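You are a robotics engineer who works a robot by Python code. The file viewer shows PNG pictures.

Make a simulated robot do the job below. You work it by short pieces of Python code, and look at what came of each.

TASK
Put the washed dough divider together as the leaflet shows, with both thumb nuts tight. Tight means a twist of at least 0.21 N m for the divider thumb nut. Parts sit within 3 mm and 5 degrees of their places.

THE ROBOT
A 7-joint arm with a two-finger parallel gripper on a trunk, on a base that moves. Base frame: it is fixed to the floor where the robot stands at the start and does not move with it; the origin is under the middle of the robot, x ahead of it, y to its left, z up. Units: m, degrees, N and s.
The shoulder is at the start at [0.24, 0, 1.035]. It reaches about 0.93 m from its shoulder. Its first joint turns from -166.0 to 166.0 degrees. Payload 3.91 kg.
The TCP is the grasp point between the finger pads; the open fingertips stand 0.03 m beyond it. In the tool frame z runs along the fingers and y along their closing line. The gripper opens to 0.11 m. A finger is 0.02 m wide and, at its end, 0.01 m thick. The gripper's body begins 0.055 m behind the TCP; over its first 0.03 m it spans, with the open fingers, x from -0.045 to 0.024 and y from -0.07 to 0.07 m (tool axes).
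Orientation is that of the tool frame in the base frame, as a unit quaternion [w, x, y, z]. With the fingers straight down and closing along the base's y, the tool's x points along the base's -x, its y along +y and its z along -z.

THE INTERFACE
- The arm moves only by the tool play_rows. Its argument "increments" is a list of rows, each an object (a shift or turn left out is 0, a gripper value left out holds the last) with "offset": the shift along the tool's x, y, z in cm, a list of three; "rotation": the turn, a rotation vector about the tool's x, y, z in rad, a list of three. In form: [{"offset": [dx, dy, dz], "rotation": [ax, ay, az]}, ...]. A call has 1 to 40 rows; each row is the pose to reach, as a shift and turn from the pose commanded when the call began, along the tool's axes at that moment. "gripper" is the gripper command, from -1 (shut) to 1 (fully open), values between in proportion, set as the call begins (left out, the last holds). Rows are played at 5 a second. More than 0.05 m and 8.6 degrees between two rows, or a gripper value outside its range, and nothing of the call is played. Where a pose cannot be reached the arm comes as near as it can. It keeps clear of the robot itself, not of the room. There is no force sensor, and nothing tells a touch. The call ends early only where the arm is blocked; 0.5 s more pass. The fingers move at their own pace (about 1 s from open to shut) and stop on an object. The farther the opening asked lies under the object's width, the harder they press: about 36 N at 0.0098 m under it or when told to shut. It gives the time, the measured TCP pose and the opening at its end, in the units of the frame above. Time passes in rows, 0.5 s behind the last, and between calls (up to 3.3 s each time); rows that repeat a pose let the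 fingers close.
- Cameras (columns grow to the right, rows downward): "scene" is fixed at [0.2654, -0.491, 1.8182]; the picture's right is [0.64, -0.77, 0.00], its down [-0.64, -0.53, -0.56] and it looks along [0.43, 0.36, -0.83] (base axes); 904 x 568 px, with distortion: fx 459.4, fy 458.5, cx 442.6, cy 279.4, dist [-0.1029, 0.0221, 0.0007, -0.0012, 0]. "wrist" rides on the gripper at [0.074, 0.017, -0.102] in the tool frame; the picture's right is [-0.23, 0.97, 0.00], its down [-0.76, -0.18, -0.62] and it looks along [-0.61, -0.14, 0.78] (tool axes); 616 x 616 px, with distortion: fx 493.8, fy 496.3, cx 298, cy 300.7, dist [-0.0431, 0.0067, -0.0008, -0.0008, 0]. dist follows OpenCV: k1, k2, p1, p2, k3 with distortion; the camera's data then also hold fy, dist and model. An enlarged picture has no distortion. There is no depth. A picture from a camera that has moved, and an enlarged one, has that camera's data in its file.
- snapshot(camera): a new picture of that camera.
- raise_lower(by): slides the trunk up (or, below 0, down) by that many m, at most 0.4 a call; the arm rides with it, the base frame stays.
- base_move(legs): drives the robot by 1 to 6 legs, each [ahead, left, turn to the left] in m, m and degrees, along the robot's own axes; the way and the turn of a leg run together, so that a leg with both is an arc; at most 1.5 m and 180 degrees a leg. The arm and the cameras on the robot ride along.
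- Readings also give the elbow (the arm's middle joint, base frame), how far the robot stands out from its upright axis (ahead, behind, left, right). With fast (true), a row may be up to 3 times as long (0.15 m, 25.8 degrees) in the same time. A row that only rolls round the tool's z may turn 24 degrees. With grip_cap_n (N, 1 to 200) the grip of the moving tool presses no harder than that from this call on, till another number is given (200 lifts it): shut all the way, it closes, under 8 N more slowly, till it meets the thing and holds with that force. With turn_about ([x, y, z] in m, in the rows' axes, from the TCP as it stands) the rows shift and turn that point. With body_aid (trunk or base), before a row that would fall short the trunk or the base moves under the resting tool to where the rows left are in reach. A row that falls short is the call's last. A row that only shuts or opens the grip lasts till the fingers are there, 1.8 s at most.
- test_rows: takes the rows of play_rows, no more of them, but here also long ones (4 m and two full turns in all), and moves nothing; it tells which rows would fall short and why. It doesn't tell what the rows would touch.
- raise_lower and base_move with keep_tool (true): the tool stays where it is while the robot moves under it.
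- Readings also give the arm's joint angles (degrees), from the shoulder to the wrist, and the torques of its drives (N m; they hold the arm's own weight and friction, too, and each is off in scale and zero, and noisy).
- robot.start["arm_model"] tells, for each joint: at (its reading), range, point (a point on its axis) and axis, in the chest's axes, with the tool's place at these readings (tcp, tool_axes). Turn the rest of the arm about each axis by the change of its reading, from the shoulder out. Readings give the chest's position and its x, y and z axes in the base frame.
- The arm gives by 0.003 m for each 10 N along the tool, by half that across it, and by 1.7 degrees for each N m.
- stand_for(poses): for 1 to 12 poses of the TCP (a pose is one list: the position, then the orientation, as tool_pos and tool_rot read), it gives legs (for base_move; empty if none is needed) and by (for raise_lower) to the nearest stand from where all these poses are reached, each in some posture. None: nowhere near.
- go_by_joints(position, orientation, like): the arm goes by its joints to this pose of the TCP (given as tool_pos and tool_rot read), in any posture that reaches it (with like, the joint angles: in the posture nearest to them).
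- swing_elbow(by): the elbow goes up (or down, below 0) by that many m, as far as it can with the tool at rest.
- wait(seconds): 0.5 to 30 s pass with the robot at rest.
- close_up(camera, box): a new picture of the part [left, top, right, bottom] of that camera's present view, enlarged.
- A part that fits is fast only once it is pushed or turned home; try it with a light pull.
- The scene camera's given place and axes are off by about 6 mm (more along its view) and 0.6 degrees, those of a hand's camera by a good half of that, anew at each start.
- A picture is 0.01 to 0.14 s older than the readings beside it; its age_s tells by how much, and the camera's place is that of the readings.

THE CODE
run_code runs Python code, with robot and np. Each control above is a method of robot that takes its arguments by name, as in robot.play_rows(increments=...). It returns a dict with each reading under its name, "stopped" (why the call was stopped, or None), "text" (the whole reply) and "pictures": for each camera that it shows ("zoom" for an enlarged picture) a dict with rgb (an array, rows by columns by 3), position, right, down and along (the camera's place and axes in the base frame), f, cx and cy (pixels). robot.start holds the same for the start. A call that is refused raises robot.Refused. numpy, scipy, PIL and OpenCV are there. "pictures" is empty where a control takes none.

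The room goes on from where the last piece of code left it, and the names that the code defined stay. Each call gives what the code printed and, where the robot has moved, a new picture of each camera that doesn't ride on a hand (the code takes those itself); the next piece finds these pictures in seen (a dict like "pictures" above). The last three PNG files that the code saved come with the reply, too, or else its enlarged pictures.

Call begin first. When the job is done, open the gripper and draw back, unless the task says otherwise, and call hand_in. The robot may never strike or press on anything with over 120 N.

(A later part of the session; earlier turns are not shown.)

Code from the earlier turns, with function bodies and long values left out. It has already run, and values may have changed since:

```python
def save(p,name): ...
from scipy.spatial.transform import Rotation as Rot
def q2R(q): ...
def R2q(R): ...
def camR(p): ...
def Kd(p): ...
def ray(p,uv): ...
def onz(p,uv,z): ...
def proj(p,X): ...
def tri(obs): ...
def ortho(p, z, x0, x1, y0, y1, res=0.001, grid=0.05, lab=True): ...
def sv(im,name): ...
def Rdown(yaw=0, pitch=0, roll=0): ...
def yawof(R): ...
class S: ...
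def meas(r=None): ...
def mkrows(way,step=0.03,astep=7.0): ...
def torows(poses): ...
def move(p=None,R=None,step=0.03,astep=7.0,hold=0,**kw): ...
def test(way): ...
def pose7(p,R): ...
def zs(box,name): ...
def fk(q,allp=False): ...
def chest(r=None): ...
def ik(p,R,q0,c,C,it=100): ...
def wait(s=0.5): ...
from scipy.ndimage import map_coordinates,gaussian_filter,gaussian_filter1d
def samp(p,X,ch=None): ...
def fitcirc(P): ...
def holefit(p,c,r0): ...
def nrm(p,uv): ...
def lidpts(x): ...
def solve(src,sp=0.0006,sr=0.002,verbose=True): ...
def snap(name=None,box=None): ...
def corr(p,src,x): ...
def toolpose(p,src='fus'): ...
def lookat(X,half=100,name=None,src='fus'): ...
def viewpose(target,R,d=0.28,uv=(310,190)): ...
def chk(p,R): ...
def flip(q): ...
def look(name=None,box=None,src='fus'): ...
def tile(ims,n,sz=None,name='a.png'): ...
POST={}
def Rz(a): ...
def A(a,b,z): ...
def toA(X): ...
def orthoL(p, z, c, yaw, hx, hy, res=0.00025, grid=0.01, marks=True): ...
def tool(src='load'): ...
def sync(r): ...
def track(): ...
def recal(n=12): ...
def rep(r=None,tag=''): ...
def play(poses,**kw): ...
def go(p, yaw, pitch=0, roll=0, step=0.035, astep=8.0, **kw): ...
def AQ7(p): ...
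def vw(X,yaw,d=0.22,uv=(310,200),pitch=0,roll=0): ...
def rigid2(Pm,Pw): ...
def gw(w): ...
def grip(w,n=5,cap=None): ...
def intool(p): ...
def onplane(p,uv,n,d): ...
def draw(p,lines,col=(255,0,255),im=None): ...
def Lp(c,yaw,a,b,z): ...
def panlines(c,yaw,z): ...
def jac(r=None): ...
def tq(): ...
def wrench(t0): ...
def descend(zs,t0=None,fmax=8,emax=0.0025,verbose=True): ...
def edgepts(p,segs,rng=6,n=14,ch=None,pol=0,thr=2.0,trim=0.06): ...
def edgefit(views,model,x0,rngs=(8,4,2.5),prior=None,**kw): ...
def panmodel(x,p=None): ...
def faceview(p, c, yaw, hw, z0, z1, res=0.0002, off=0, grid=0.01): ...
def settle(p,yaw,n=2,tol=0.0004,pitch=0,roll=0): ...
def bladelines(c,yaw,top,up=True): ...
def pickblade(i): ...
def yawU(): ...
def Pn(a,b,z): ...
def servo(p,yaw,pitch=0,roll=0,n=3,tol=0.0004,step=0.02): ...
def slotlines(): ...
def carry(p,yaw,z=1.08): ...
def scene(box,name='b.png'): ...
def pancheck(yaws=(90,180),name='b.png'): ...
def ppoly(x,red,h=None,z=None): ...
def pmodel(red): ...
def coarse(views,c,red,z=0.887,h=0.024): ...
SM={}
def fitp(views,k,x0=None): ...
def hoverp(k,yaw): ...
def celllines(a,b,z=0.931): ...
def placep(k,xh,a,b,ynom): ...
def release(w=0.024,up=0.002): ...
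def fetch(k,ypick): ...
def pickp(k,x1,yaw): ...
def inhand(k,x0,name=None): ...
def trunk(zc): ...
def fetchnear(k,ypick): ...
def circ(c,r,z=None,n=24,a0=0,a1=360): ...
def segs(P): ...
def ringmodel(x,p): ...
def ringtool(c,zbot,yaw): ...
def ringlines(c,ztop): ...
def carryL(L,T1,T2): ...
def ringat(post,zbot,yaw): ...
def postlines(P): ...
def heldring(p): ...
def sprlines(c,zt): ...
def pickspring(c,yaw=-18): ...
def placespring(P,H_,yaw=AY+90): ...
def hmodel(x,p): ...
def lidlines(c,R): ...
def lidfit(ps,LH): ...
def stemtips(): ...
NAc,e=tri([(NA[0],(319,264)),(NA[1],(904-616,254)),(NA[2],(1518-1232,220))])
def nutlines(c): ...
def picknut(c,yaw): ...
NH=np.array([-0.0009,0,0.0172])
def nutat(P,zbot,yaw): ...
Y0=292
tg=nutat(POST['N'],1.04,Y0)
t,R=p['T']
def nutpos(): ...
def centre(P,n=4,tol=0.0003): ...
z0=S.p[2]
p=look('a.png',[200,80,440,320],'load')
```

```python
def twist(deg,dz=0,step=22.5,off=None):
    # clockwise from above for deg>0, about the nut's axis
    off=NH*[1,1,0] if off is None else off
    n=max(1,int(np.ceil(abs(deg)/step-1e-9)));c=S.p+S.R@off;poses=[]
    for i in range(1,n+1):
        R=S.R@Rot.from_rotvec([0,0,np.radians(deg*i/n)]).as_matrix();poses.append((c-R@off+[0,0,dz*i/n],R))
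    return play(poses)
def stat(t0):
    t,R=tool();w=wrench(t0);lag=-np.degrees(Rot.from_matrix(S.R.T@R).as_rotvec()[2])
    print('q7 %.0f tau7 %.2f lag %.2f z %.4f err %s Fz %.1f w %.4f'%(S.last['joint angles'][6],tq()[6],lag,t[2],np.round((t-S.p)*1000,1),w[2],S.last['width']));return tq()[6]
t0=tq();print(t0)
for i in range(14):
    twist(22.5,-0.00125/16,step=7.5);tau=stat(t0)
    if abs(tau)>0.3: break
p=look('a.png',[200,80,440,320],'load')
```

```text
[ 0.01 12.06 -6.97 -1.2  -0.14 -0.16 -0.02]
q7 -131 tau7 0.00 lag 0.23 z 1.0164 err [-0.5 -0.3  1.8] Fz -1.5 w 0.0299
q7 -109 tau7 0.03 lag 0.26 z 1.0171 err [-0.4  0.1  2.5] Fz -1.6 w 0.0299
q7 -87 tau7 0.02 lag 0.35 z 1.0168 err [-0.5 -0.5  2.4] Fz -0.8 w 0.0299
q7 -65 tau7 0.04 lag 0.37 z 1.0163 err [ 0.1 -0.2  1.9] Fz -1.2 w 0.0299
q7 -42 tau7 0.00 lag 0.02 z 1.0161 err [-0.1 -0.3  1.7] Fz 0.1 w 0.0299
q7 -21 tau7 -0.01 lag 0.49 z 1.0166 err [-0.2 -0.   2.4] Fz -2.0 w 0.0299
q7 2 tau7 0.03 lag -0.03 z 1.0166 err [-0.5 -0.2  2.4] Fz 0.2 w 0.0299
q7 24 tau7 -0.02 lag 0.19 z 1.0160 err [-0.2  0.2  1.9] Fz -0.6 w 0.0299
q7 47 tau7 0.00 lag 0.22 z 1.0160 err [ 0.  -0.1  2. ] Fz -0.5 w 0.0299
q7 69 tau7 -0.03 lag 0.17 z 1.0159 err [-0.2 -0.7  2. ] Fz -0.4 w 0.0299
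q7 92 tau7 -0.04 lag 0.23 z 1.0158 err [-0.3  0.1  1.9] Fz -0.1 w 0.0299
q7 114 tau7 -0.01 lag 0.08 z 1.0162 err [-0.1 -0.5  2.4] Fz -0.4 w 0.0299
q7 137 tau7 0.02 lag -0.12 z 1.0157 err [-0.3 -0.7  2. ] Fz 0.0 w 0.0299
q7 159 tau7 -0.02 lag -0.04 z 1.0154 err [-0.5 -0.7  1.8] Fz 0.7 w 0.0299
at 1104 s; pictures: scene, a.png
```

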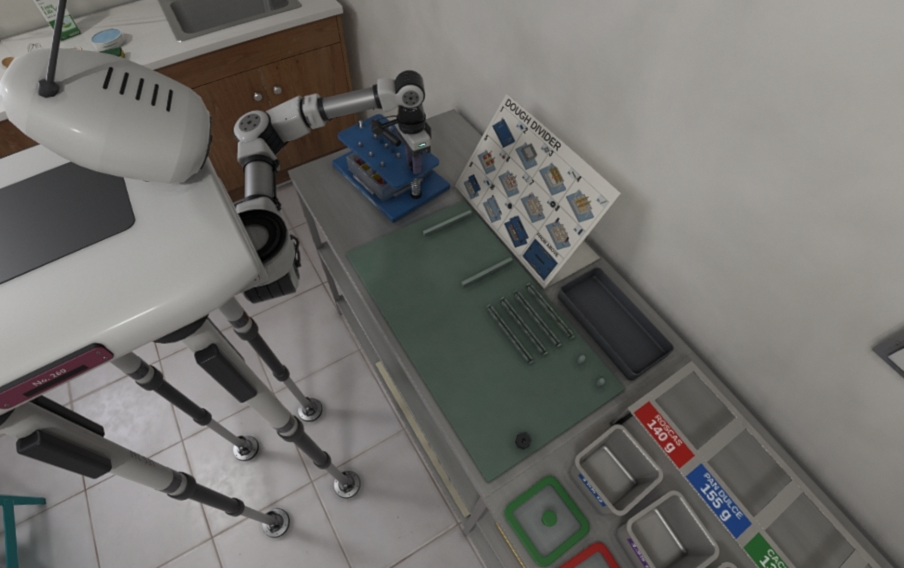

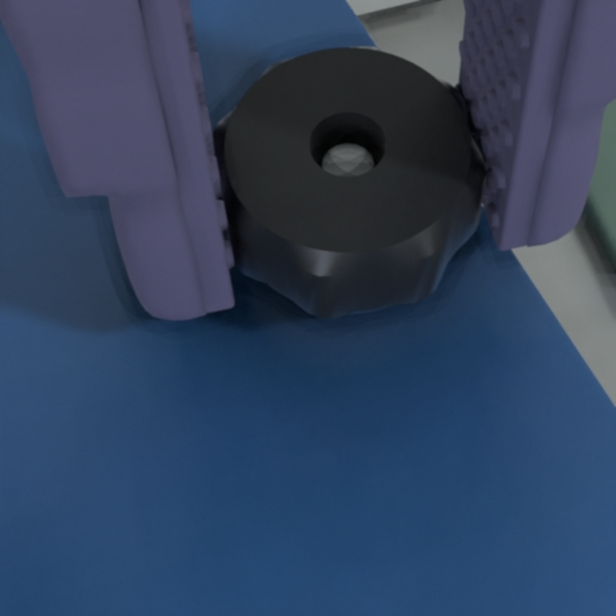

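```python
def regrip(P,back=315,cap=20):
    grip(0.042,5);twist(-back,0,step=22.5);wait()
    t,R=tool();e=np.array(P)-t;e[2]=0;move(S.p+0.8*e);wait()
    grip(0,7,cap=cap)
def stroke(n=14,lim=0.12,inc=22.5):
    t0=tq();out=[]
    for i in range(n):
        twist(inc,-0.00125*inc/360,step=7.5,off=np.zeros(3));out.append(tq()[6])
        if abs(out[-1])>lim: break
    print(np.array(out));stat(t0);return abs(out[-1])>lim
move(S.p+[0,0,0.0012]);ims=[]
for k in range(2):
    regrip(POST['N']);rep();done=stroke();ims.append(look(None,[240,130,400,290],'load'))
    if done: break
tile(ims,2,460)
```

```text
t=1113 [0.917  0.1588 1.0146] err [-0.3  0.1 -0.3] rerr [ 0.14 -0.26 -0.19] yaw -68.1 w 0.03 q [-78, 110, 89, 102, 70, 87, -152] 
[ 0.04  0.04  0.04 -0.04  0.06  0.    0.07  0.01  0.    0.02 -0.03 -0.04  0.   -0.01]
q7 159 tau7 -0.01 lag -0.15 z 1.0137 err [-0.9 -0.4 -0.1] Fz -0.4 w 0.0300
 t=1135 [0.9172 0.1579 1.0138] err [-0.4 -0.2  0.1] rerr [ 0.13 -0.19  0.03] yaw -67.9 w 0.0301 q [-78, 111, 90, 102, 69, 85, -152] 
[-0.06  0.05  0.    0.06  0.02 -0.07  0.08 -0.01 -0.04 -0.01 -0.03  0.    0.01  0.02]
q7 159 tau7 0.02 lag -0.04 z 1.0135 err [-0.3 -0.4  0.9] Fz 1.7 w 0.0301
at 1149 s; pictures: scene, a.png
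```

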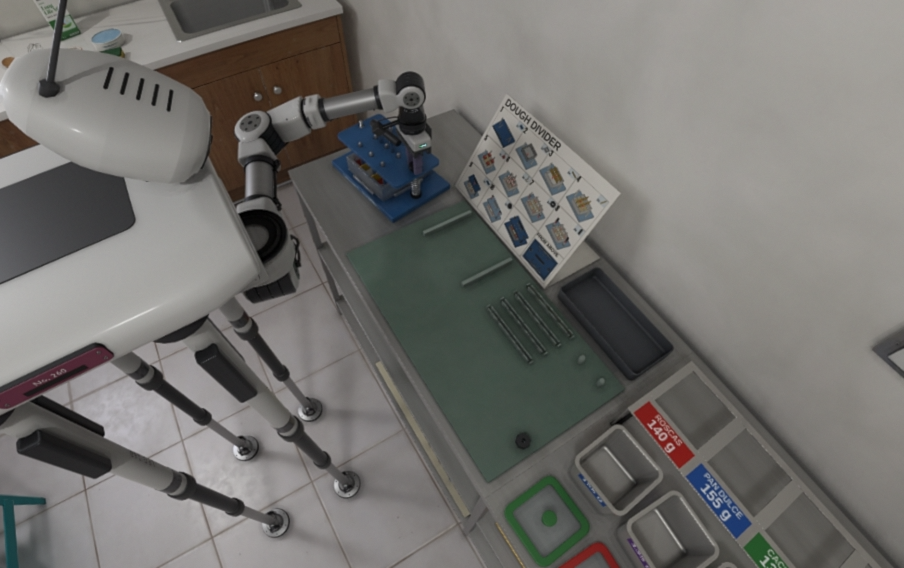

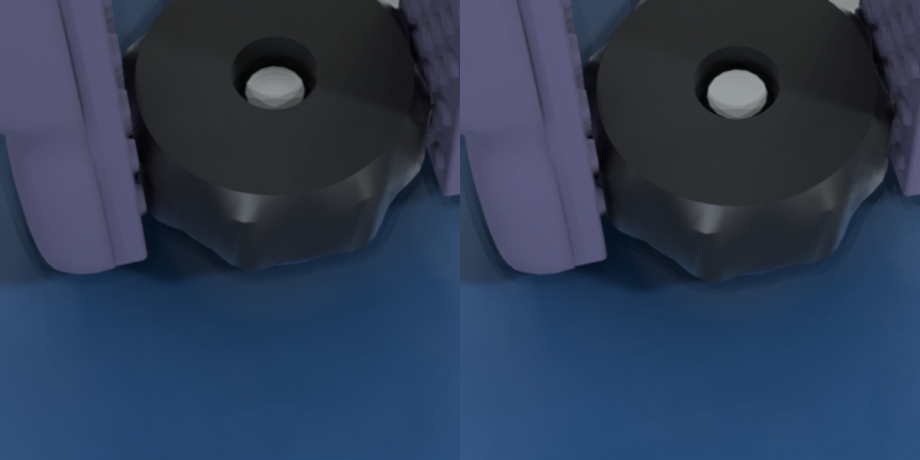

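```python
regrip(POST['N']);rep();done=stroke(28,0.13,11.25);print(done);p=look('a.png',[240,130,400,290],'load')
```

```text
t=1158 [0.9174 0.1586 1.0121] err [ 0.2  0.3 -0.5] rerr [-0.12  0.01 -0.09] yaw -68.0 w 0.03 q [-78, 112, 91, 102, 68, 84, -151] 
[-0.01 -0.01  0.01 -0.06  0.04 -0.03  0.   -0.01  0.03  0.03 -0.03  0.03  0.01  0.08 -0.01  0.05  0.03  0.   -0.01  0.04  0.01  0.04  0.05  0.02
  0.03 -0.03  0.01 -0.01]
q7 159 tau7 -0.01 lag 0.07 z 1.0115 err [-0.5 -0.1  0. ] Fz -4.6 w 0.0300
False
at 1179 s; pictures: scene, a.png
```

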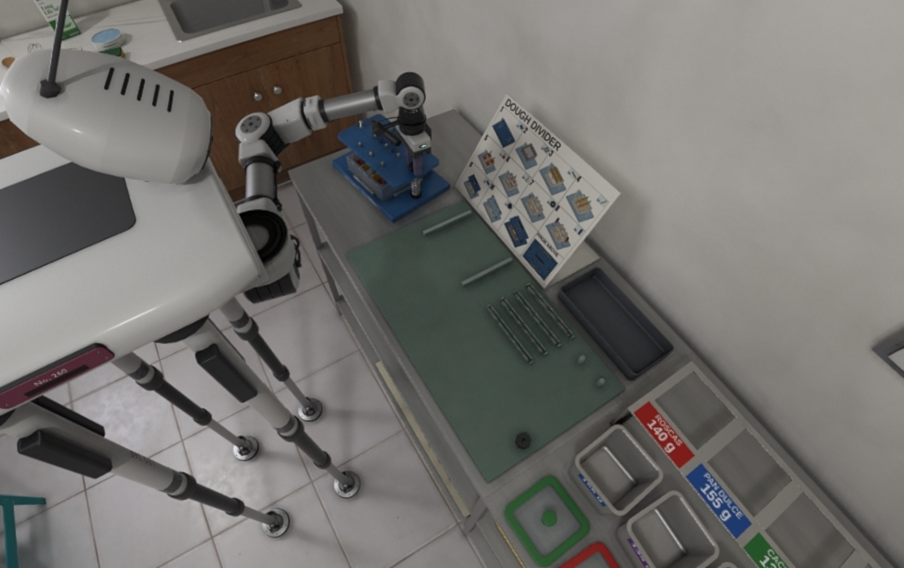

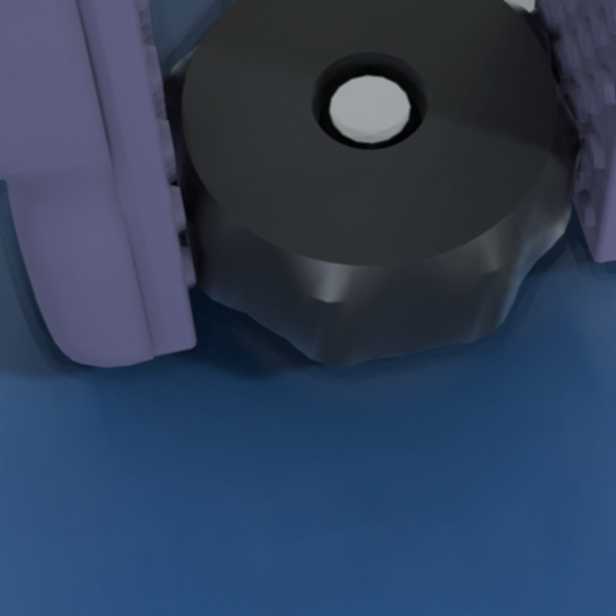

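```python
regrip(POST['N']);rep();done=stroke(28,0.13,11.25);print(done);p=look('a.png',[240,130,400,290],'load')
```

```text
t=1188 [0.9171 0.1578 1.0125] err [-1.   0.2  1. ] rerr [-0.15 -0.1  -0.12] yaw -68.0 w 0.0304 q [-78, 111, 90, 102, 69, 85, -152] 
[ 0.03 -0.01  0.02  0.01  0.    0.02  0.03  0.01 -0.02  0.05  0.17]
q7 -32 tau7 0.17 lag 0.32 z 1.0118 err [-1.4  0.1  0.7] Fz 0.5 w 0.0304
True
at 1196 s; pictures: scene, a.png
```

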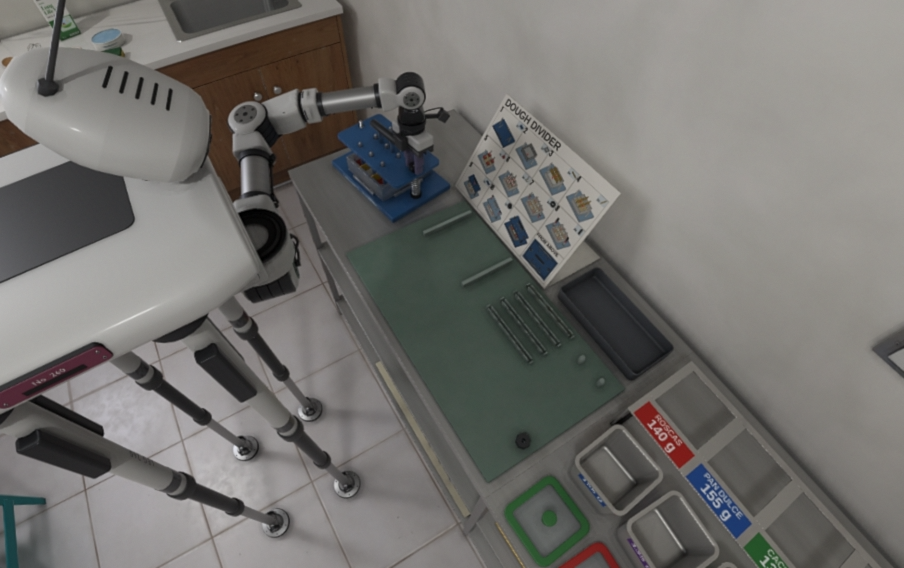

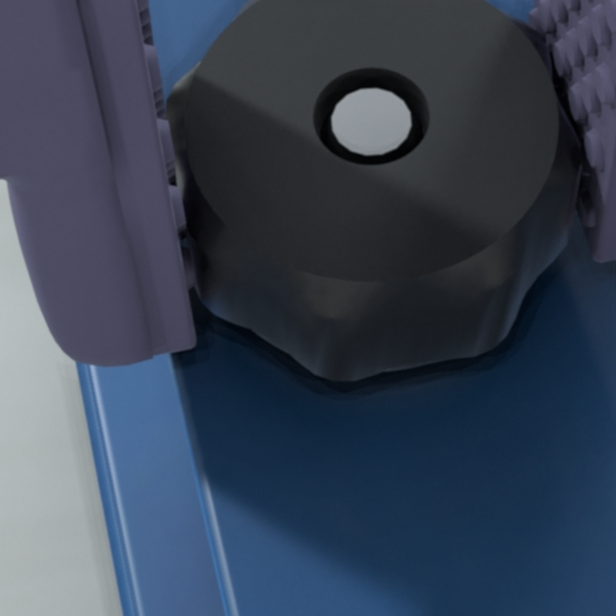

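```python
def tau7(n=4):
    v=[tq()[6]]
    for i in range(n-1): wait(0.5);v.append(tq()[6])
    return np.array(v)
def tighten(target=0.36,inc=2,nmax=25):
    v=tau7();print('start',v,v.mean().round(3))
    for i in range(nmax):
        twist(inc,0,off=np.zeros(3));v=tau7();t,R=tool();lag=-np.degrees(Rot.from_matrix(S.R.T@R).as_rotvec()[2])
        print((i+1)*inc,v,v.mean().round(3),'lag %.2f'%lag,'q7',S.last['joint angles'][6],'w',S.last['width'])
        if v.mean()>target: break
p0=look(None,[240,130,400,290],'load')
tighten(nmax=12);p=look(None,[240,130,400,290],'load');tile([p0,p],2,460)
```

```text
start [ 0.17  0.14  0.07 -0.01] 0.093
2 [ 0.15  0.09  0.   -0.01] 0.057 lag 0.08 q7 -29.4 w 0.0304
4 [ 0.13  0.02 -0.01  0.04] 0.045 lag -0.01 q7 -27.3 w 0.0304
6 [0.1  0.14 0.   0.08] 0.08 lag -0.11 q7 -25.4 w 0.0304
8 [0.14 0.15 0.1  0.08] 0.118 lag 0.05 q7 -23.4 w 0.0304
10 [0.1  0.19 0.08 0.08] 0.113 lag 0.05 q7 -21.4 w 0.0304
12 [0.05 0.07 0.04 0.02] 0.045 lag -0.04 q7 -19.3 w 0.0304
14 [0.08 0.02 0.1  0.03] 0.058 lag 0.16 q7 -17.7 w 0.0304
16 [ 0.13  0.1   0.04 -0.01] 0.065 lag 0.00 q7 -15.4 w 0.0299
18 [ 0.04 -0.01  0.08 -0.02] 0.022 lag -0.07 q7 -13.4 w 0.0299
20 [0.08 0.05 0.03 0.05] 0.053 lag -0.18 q7 -11.3 w 0.0299
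22 [0.07 0.07 0.02 0.09] 0.062 lag 0.14 q7 -9.7 w 0.0299
24 [0.05 0.08 0.06 0.03] 0.055 lag 0.09 q7 -7.6 w 0.0299
at 1221 s; pictures: scene, a.png
```

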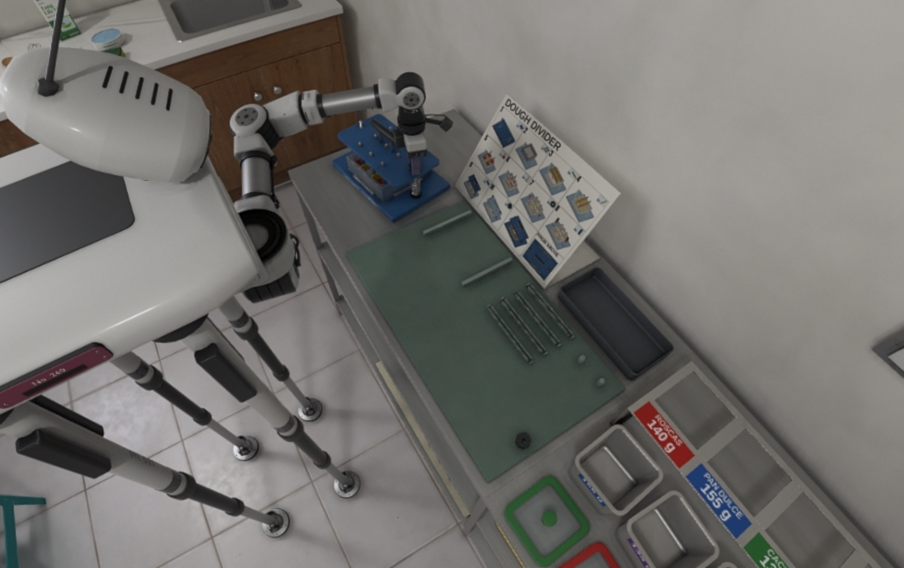

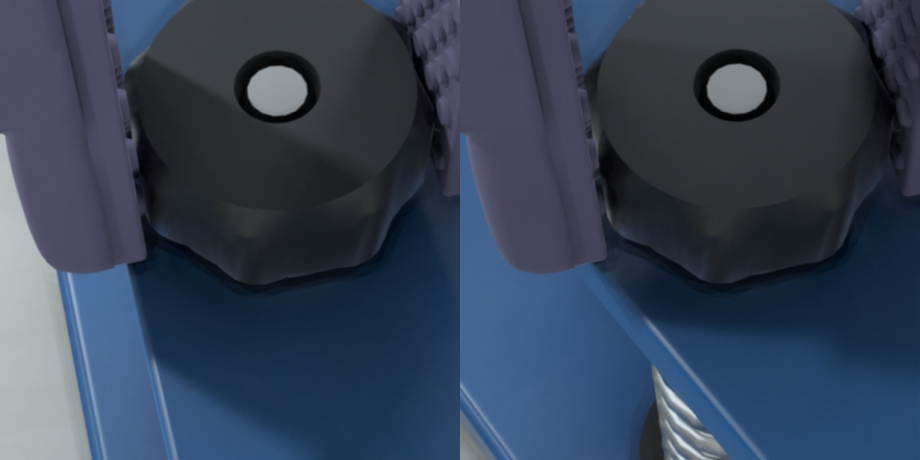

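```python
ims=[]
for i in range(9):
    twist(10,-0.00003,step=5,off=np.zeros(3));a=tq()[6];t,R=tool();lag=-np.degrees(Rot.from_matrix(S.R.T@R).as_rotvec()[2]);v=tau7(3)
    print((i+1)*10,v,'lag %.2f'%lag,'q7',S.last['joint angles'][6],'w',S.last['width'],'z %.4f'%t[2])
    if i%3==2 or a>0.3: ims.append(look(None,[240,130,400,290],'load'))
    if a>0.3: break
tile(ims,3,460)
```

```text
10 [0.09 0.05 0.03] lag 0.20 q7 2.3 w 0.0299 z 1.0120
20 [0.11 0.12 0.08] lag 0.34 q7 12.0 w 0.0299 z 1.0115
30 [ 0.17  0.1  -0.01] lag 0.08 q7 22.3 w 0.0299 z 1.0113
40 [0.16 0.19 0.12] lag 0.47 q7 32.0 w 0.0299 z 1.0113
50 [0.19 0.1  0.14] lag 0.08 q7 42.1 w 0.0299 z 1.0114
60 [0.17 0.17 0.09] lag 0.25 q7 52.2 w 0.0298 z 1.0114
70 [0.15 0.17 0.04] lag 0.07 q7 62.2 w 0.0286 z 1.0113
80 [0.22 0.19 0.07] lag 0.28 q7 72.1 w 0.028 z 1.0112
90 [0.25 0.14 0.1 ] lag 0.60 q7 81.9 w 0.0279 z 1.0113
at 1236 s; pictures: scene, a.png
```

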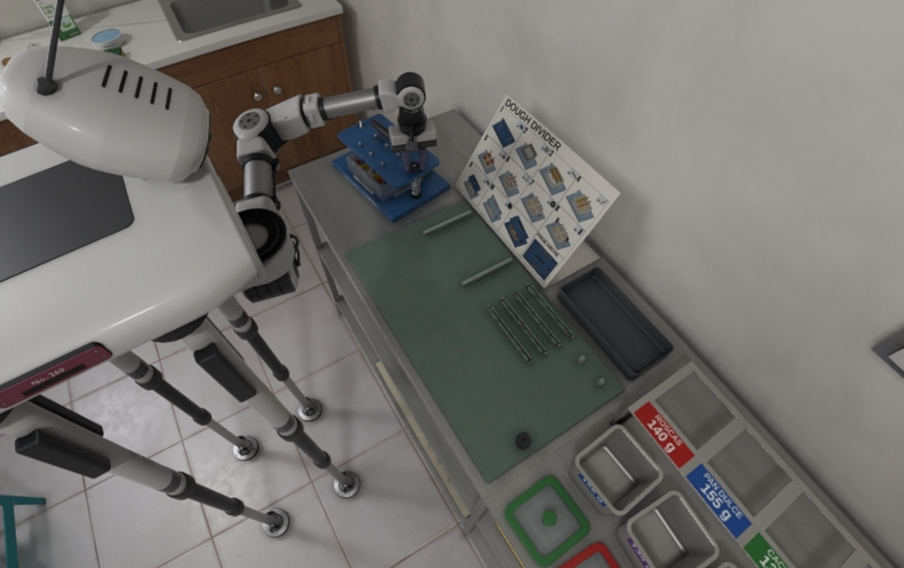

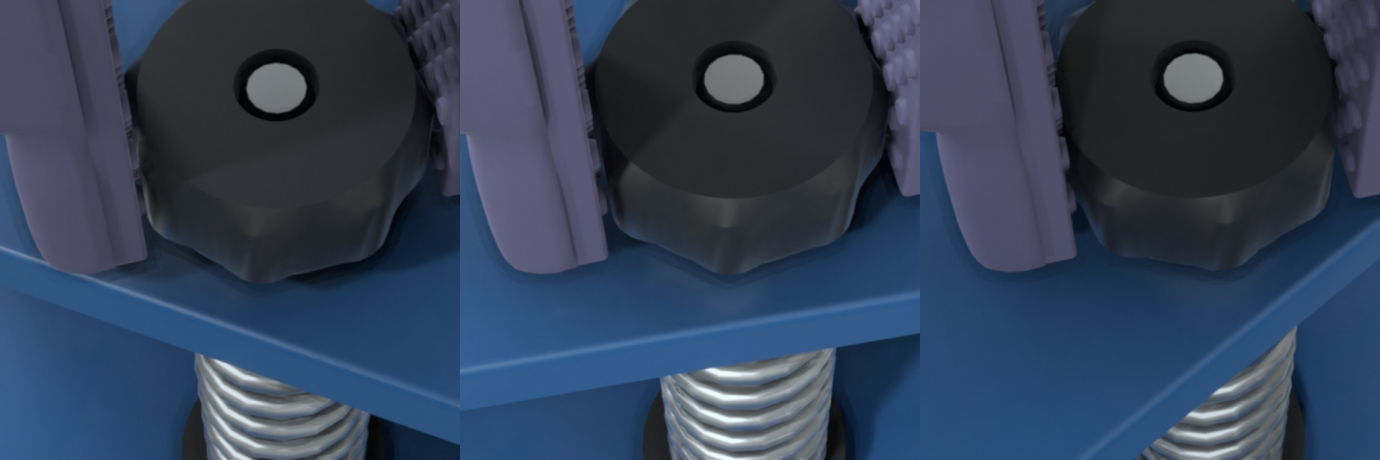

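```python
def lobephase(p,P,ztop):
    hd=np.degrees(np.arctan2(*(np.array(P)-p['position'])[1::-1]))
    th=np.radians(hd+180+np.arange(-45,45,1.5));rr=np.arange(0.012,0.020,0.00005)
    im=p['rgb'].astype(float);q=dict(p);bl=(im[...,2]-im[...,0])/(im.sum(2)+15);q['rgb']=np.repeat(gaussian_filter(bl,1)[...,None],3,2)
    X=np.array([P[0],P[1],ztop-0.012])+np.stack([np.cos(th)[:,None]*rr,np.sin(th)[:,None]*rr,0*th[:,None]*rr],-1)
    v=samp(q,X,0);d=gaussian_filter1d(np.nan_to_num(v),3,axis=1,order=1,mode='nearest');r_=rr[d.argmax(1)]
    A_=np.c_[np.cos(8*th),np.sin(8*th),np.ones_like(th),np.cos(th),np.sin(th)];s=np.linalg.lstsq(A_,r_,rcond=None)[0]
    return (np.degrees(np.arctan2(s[1],s[0]))/8)%45,np.hypot(s[0],s[1])*1000
print([np.round(lobephase(p,POST['N'],0.9948),2) for p in ims],[round(yawof(p['T'][1]),1) for p in ims])
grip(0.042,5,cap=200);p=look(None,[240,130,400,290],'load');ph,amp=lobephase(p,POST['N'],0.9948);print(ph,amp,yawU())
sv(draw(p,[np.array([POST['N'][0]+0.016*np.cos(a),POST['N'][1]+0.016*np.sin(a),0.9828]) for a in np.radians(ph+45*np.arange(8))]),'a.png')
```

```text
[array([3.67, 0.54]), array([22.68,  0.54]), array([7.39, 0.54])] [np.float64(114.2), np.float64(84.4), np.float64(54.4)]
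7.601684795224435 0.5427557289652144 54.37335115361712
at 1238 s; pictures: scene, a.png
```

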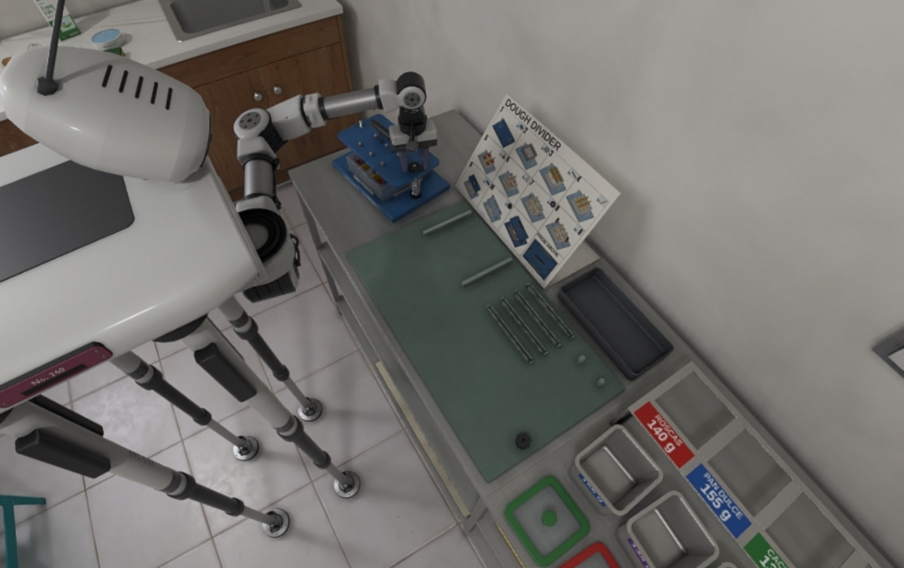

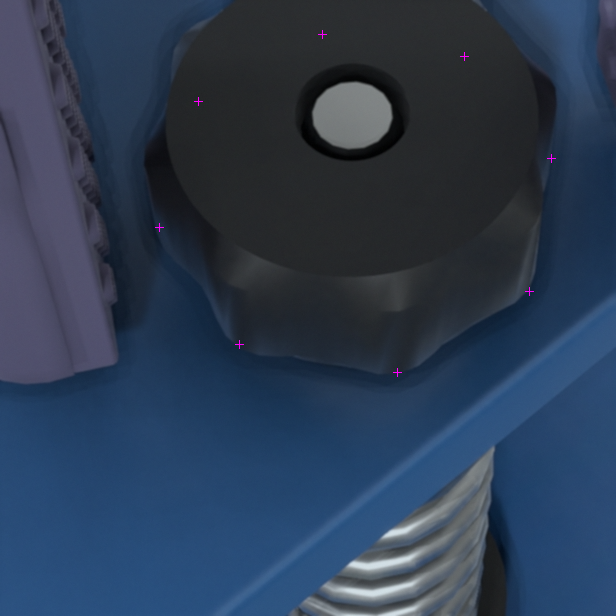

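```python
def nutph(P):
    p=look(None,[240,130,400,290],'load');return lobephase(p,P,0.9948)[0],p
def gripflats(P,ynom):
    ph,_=nutph(P);y=ph-67.5+45*np.round((ynom-(ph-67.5))/45)
    twist(yawU()-y,0,off=np.zeros(3));wait()
    for i in range(2):
        t,R=tool();e=np.array([P[0],P[1],1.0105])-t;move(S.p+0.8*e);wait()
    print('w',grip(0,8,cap=200));rep()
def tighten(P,target=0.34,inc=5,nmax=20):
    ph0,_=nutph(P);tot=0
    for i in range(nmax):
        twist(inc,-0.00125*inc/360,step=5,off=np.zeros(3));a=tq()[6];t,R=tool();lag=-np.degrees(Rot.from_matrix(S.R.T@R).as_rotvec()[2])
        ph,p=nutph(P);d=(ph0-ph+15)%45-15;tot+=d;ph0=ph
        print('tool %d nut %.1f (step %.1f) tau %.2f lag %.2f w %.4f'%((i+1)*inc,tot,d,a,lag,S.last['width']))
        if a>target: break
    return p
gripflats(POST['N'],165);print(tau7(3))
p=tighten(POST['N'],nmax=12);save(p,'a.png')
```

```text
w 0.0296
 t=1244 [0.9166 0.1588 1.0104] err [-0.8  0.1  1.4] rerr [ 0.14  0.08 -0.  ] yaw 165.1 w 0.0296 q [-78, 104, 85, 102, 75, 92, -27] 
[-0.01  0.   -0.04]
tool 5 nut 3.1 (step 3.1) tau 0.27 lag 0.42 w 0.0296
tool 10 nut 9.9 (step 6.8) tau 0.30 lag 0.49 w 0.0296
tool 15 nut 13.7 (step 3.9) tau 0.31 lag 0.70 w 0.0296
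tool 20 nut 20.1 (step 6.4) tau 0.36 lag 0.62 w 0.0296
at 1247 s; pictures: scene, a.png
```

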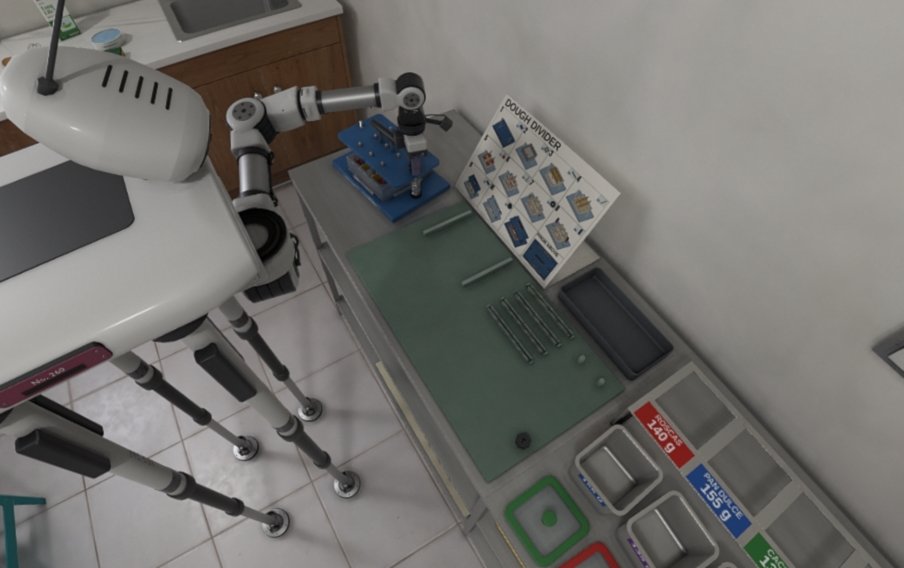

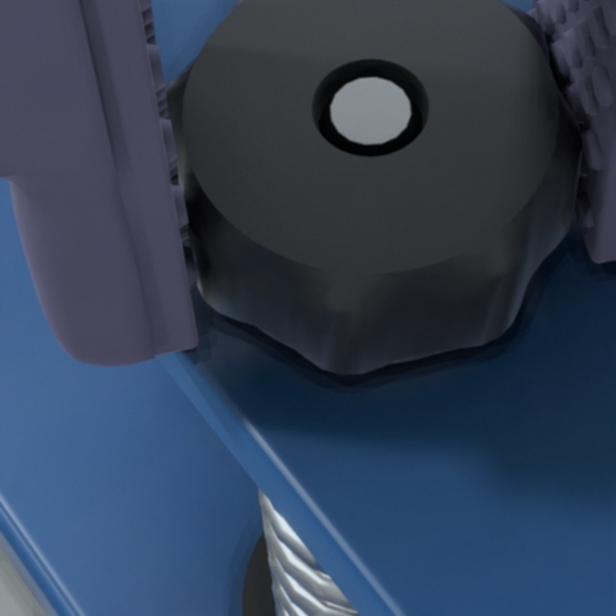

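```python
p=tighten(POST['N'],target=0.42,nmax=2)
twist(-0.5,0,off=np.zeros(3));grip(0.044,6);phN,pN=nutph(POST['N']);print('phase',phN)
move([S.p[0],S.p[1],1.11],step=0.015)
go([0.78,-0.12,1.11],100);go([0.60,-0.40,1.03],60);grip(0.11,4);NB=[]
for y in(60,-30):
    vw(SM['nutB'],y,0.23,(310,170));NB.append(lookat(SM['nutB']-[0,0,0.008],60))
tile(NB+[pN],3)
```

```text
tool 5 nut 5.1 (step 5.1) tau 0.29 lag 0.43 w 0.0296
tool 10 nut 9.2 (step 4.1) tau 0.35 lag 0.57 w 0.0296
phase 24.276203649045765
at 1263 s; pictures: scene, a.png
```

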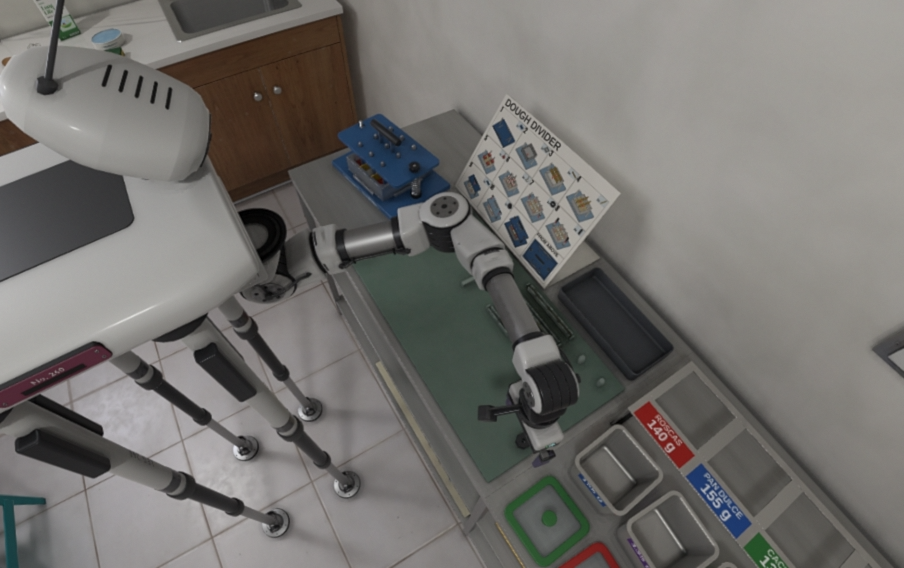

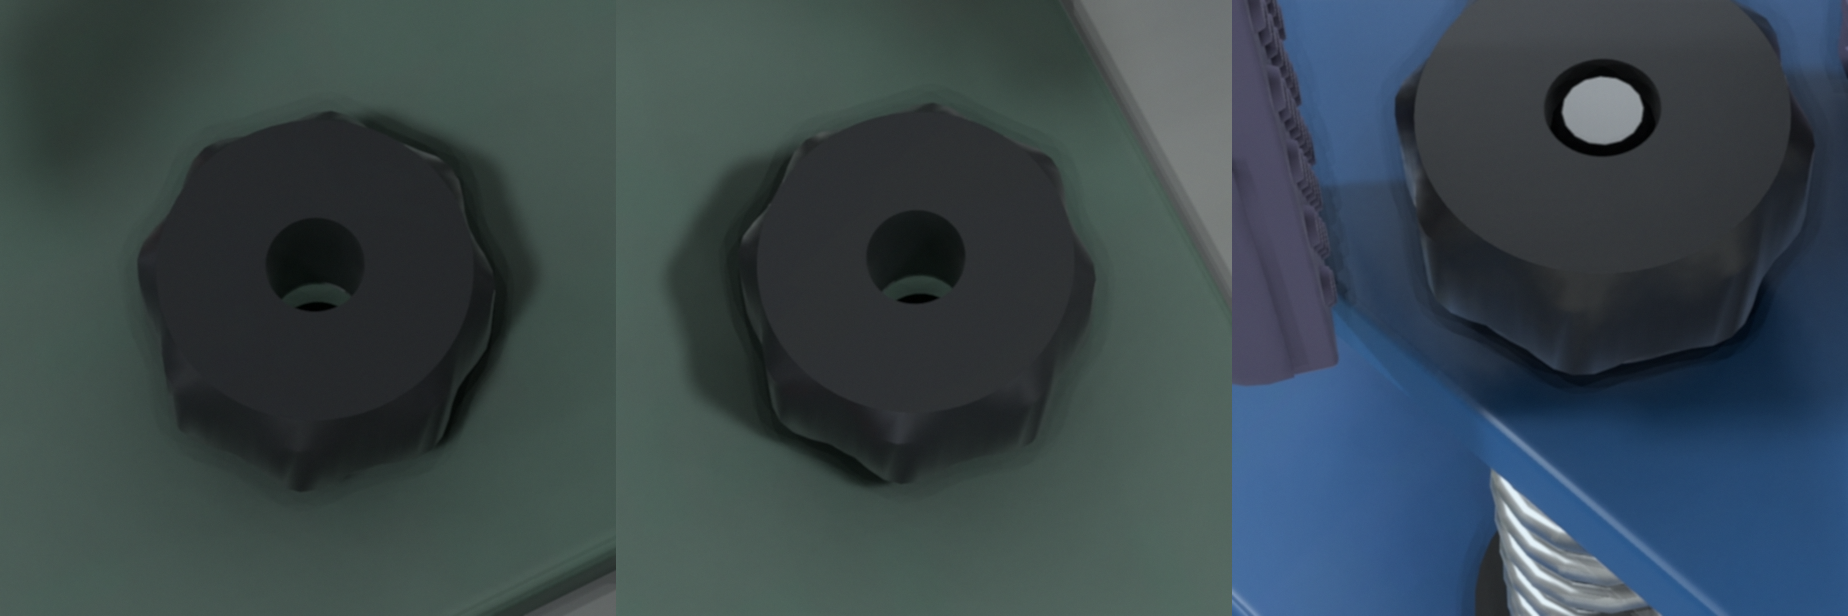

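```python
X,e=tri([(NB[0],(314,264)),(NB[1],(915-616,256))]);print(X,e)
NBc=np.mean([onz(NB[0],(314,264),0.8865),onz(NB[1],(299,256),0.8865)],0);print(NBc)
lob=[(139,265),(202,152),(330,112),(447,162),(494,283),(440,400),(302,450),(176,388)]
d=onz(NB[0],lob,NBc[2]-0.003)-NBc;print(np.round((np.degrees(np.arctan2(d[:,1],d[:,0]))+20)%45-20,1))
NH,pb=picknut(NBc,-69)
```

```text
[ 0.5545 -0.466   0.8859] [array([-1.3,  1.7]), array([-1.5, -1.5])]
[ 0.5544 -0.466   0.8865]
[-2.9 -3.4 -3.7 -0.9  0.1  2.1 -0.6 -2.6]
recal n 12 [-0.71  0.34 -0.33] [ 0.07 -0.01 -0.05]
servo 2 err [ 0.6 -0.1  0.9] [ 0.23 -0.04  0.01]
 t=1274 [ 0.5537 -0.466   0.9022] err [ 0.  -0.2 -0.4] rerr [ 0.23 -0.1  -0.02] yaw -69.0 w 0.0441 q [16, 92, 92, 88, 87, 88, 128] 
0.0303
 t=1280 [ 0.5533 -0.4663  1.0032] err [-0.4 -0.4  0.6] rerr [ 0.25 -0.15 -0.01] yaw -69.0 w 0.0303 q [17, 99, 85, 85, 81, 96, 129] 
[-0.0003  0.0005  0.0162]
at 1280 s; pictures: scene, a.png
```

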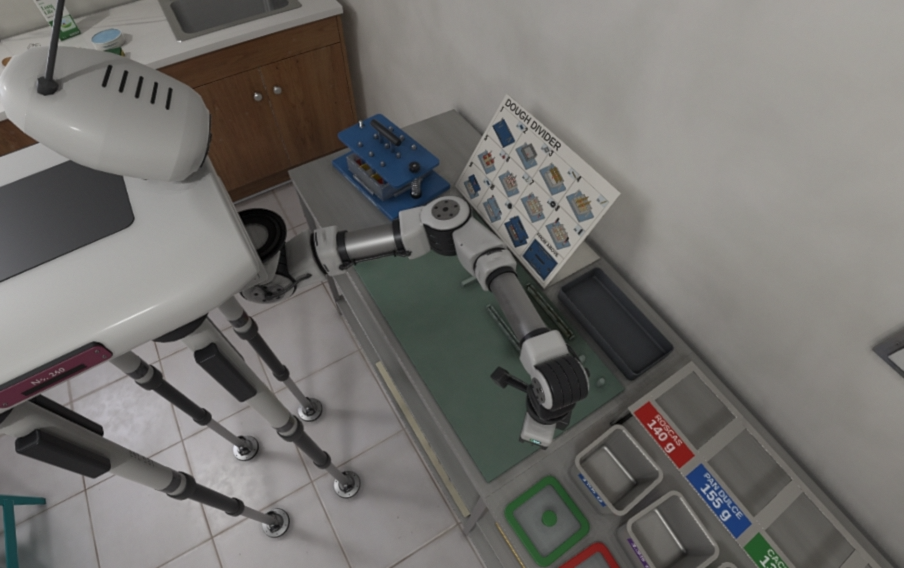

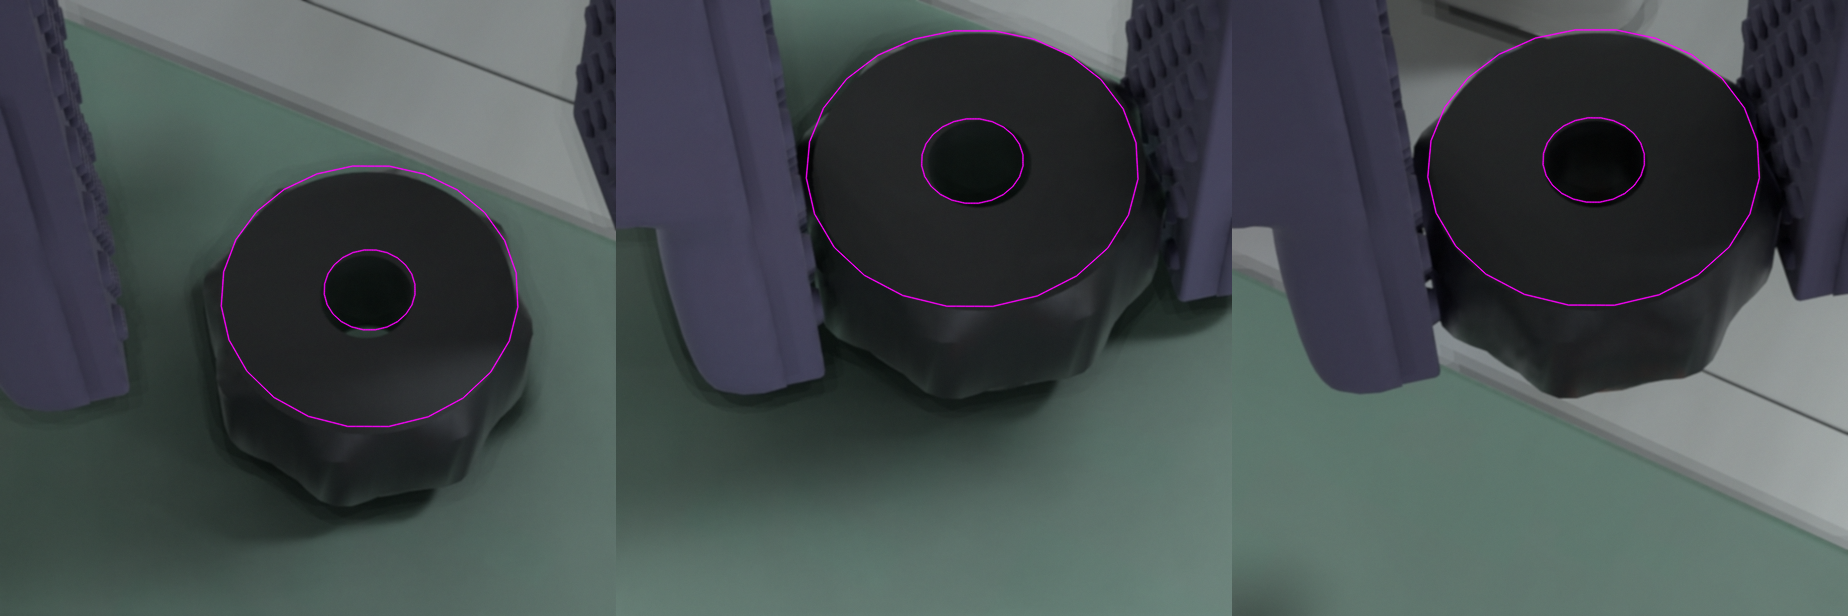

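```python
NH=np.array([-0.0001,0,0.0164])
go([S.p[0],S.p[1],1.11],-69);go([0.78,-0.12,1.11],90);Y0=328
tg=nutat(POST['F'],1.04,Y0);go([0.90,0.25,1.12],220);go([tg[0],tg[1],1.11],Y0);wait();track()
servo(tg,Y0,step=0.01);rep()
p=look(None,[220,60,420,260],'load');t,R=p['T'];sv(draw(p,postlines(POST['F']),(0,255,0),draw(p,nutlines(t+R@NH))),'a.png')
print(proj(p,POST['F']))
```

```text
servo 2 err [0.2 0.1 1.5] [-0.13 -0.01  0.05]
 t=1296 [0.9559 0.4053 1.0769] err [-0.4 -0.2  1.5] rerr [-0.33 -0.1   0.16] yaw -32.0 w 0.0303 q [-83, 111, 93, 66, 70, 96, -149] 
[363.4082 279.0072]
at 1296 s; pictures: scene, a.png
```

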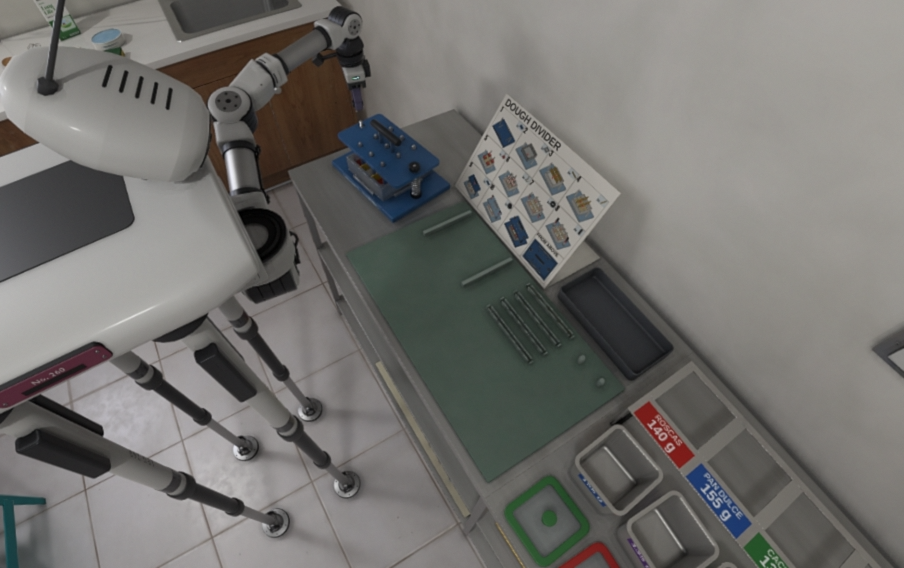

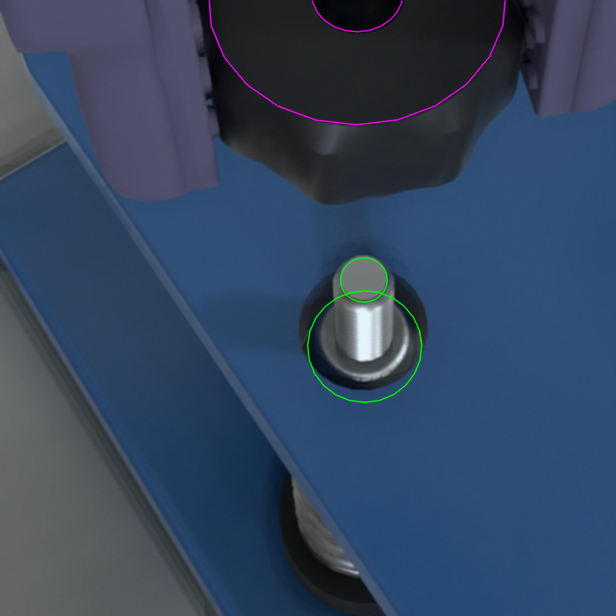

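```python
move(S.p-[0,0,0.042],step=0.007);wait();centre(POST['F'])
z0=S.p[2]
hit=descend([z0-0.0015*i for i in range(1,17)],fmax=4,emax=0.003,verbose=False)
print(hit,nutpos(),S.p[2]);p0=look(None,[240,130,400,290],'load')
assert nutpos()[2]<0.983
t0=tq();out=[]
for i in range(14):
    twist(22.5,-0.00125/16,step=7.5);out.append(tq()[6])
    if abs(out[-1])>0.2: break
print(out);stat(t0)
p=look(None,[240,130,400,290],'load');tile([p0,p],2,460)
```

```text
nut off [0.16 0.23 5.14]
True [0.9557 0.4056 0.981 ] 1.0124
[np.float64(-0.03), np.float64(0.01), np.float64(0.04), np.float64(0.05), np.float64(-0.04), np.float64(0.04), np.float64(0.0), np.float64(0.0), np.float64(0.05), np.float64(-0.03), np.float64(0.01), np.float64(0.0), np.float64(0.03), np.float64(0.01)]
q7 162 tau7 0.01 lag 0.13 z 1.0149 err [-0.2 -0.1  3.6] Fz -0.6 w 0.0303
at 1321 s; pictures: scene, a.png
```

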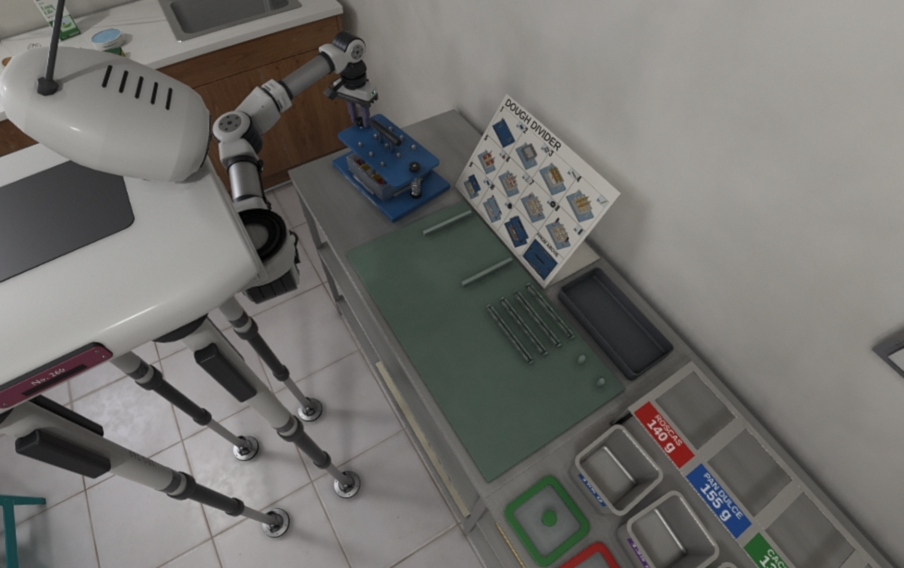

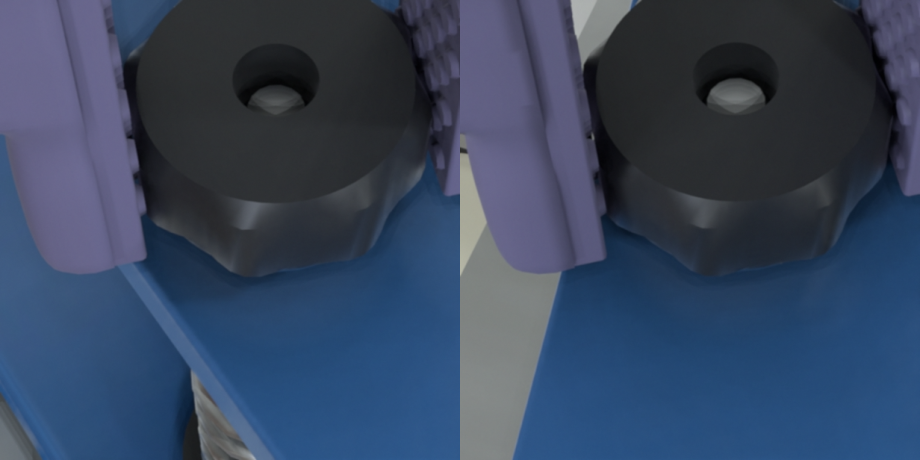

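```python
move(S.p+[0,0,0.002]);ims=[]
for k in range(4):
    regrip(POST['F']);rep();done=stroke(14,0.13,22.5) if k<2 else stroke(28,0.13,11.25);ims.append(look(None,[240,130,400,290],'load'))
    if done: break
tile(ims,4,400);print(done)
```

```text
t=1330 [0.9555 0.4052 1.014 ] err [-0.8 -0.   0.7] rerr [ 0.11 -0.04 -0.06] yaw -32.2 w 0.0301 q [-84, 107, 96, 71, 73, 90, -151] 
[ 0.01 -0.06  0.02 -0.01  0.05  0.02  0.04 -0.03  0.04 -0.01 -0.01  0.01  0.06  0.07]
q7 162 tau7 0.07 lag -0.14 z 1.0135 err [-1.1  0.4  1.3] Fz 0.5 w 0.0301
 t=1353 [0.9562 0.4047 1.0126] err [-0.1 -0.3  0.4] rerr [0.06 0.05 0.08] yaw -32.0 w 0.0303 q [-84, 107, 95, 71, 73, 91, -151] 
[ 0.08  0.01  0.01  0.03 -0.02 -0.05 -0.01 -0.05 -0.02 -0.05 -0.01 -0.01 -0.03 -0.02]
q7 162 tau7 -0.02 lag -0.18 z 1.0111 err [-0.7  0.2 -0. ] Fz 1.0 w 0.0303
 t=1374 [0.9557 0.4053 1.0114] err [-0.8  0.9  0.3] rerr [ 0.19 -0.13  0.07] yaw -32.0 w 0.03 q [-84, 106, 95, 71, 74, 91, -152] 
[ 0.02 -0.01  0.03  0.01  0.05 -0.04 -0.01  0.04  0.06  0.01  0.03  0.03  0.03  0.03  0.03 -0.02  0.   -0.01  0.01 -0.12  0.02  0.02  0.03 -0.03
  0.05  0.01  0.02 -0.01]
q7 162 tau7 -0.01 lag 0.03 z 1.0107 err [-0.8  0.8  0.7] Fz -3.4 w 0.0300
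 t=1404 [0.956  0.4057 1.0119] err [-0.5  1.1  1.9] rerr [0.19 0.02 0.1 ] yaw -32.0 w 0.03 q [-84, 106, 94, 71, 74, 91, -152] 
[ 0.03  0.07  0.01  0.01 -0.14]
q7 -96 tau7 -0.14 lag 0.02 z 1.0118 err [-0.5  0.9  2. ] Fz -0.3 w 0.0299
True
at 1409 s; pictures: scene, a.png
```

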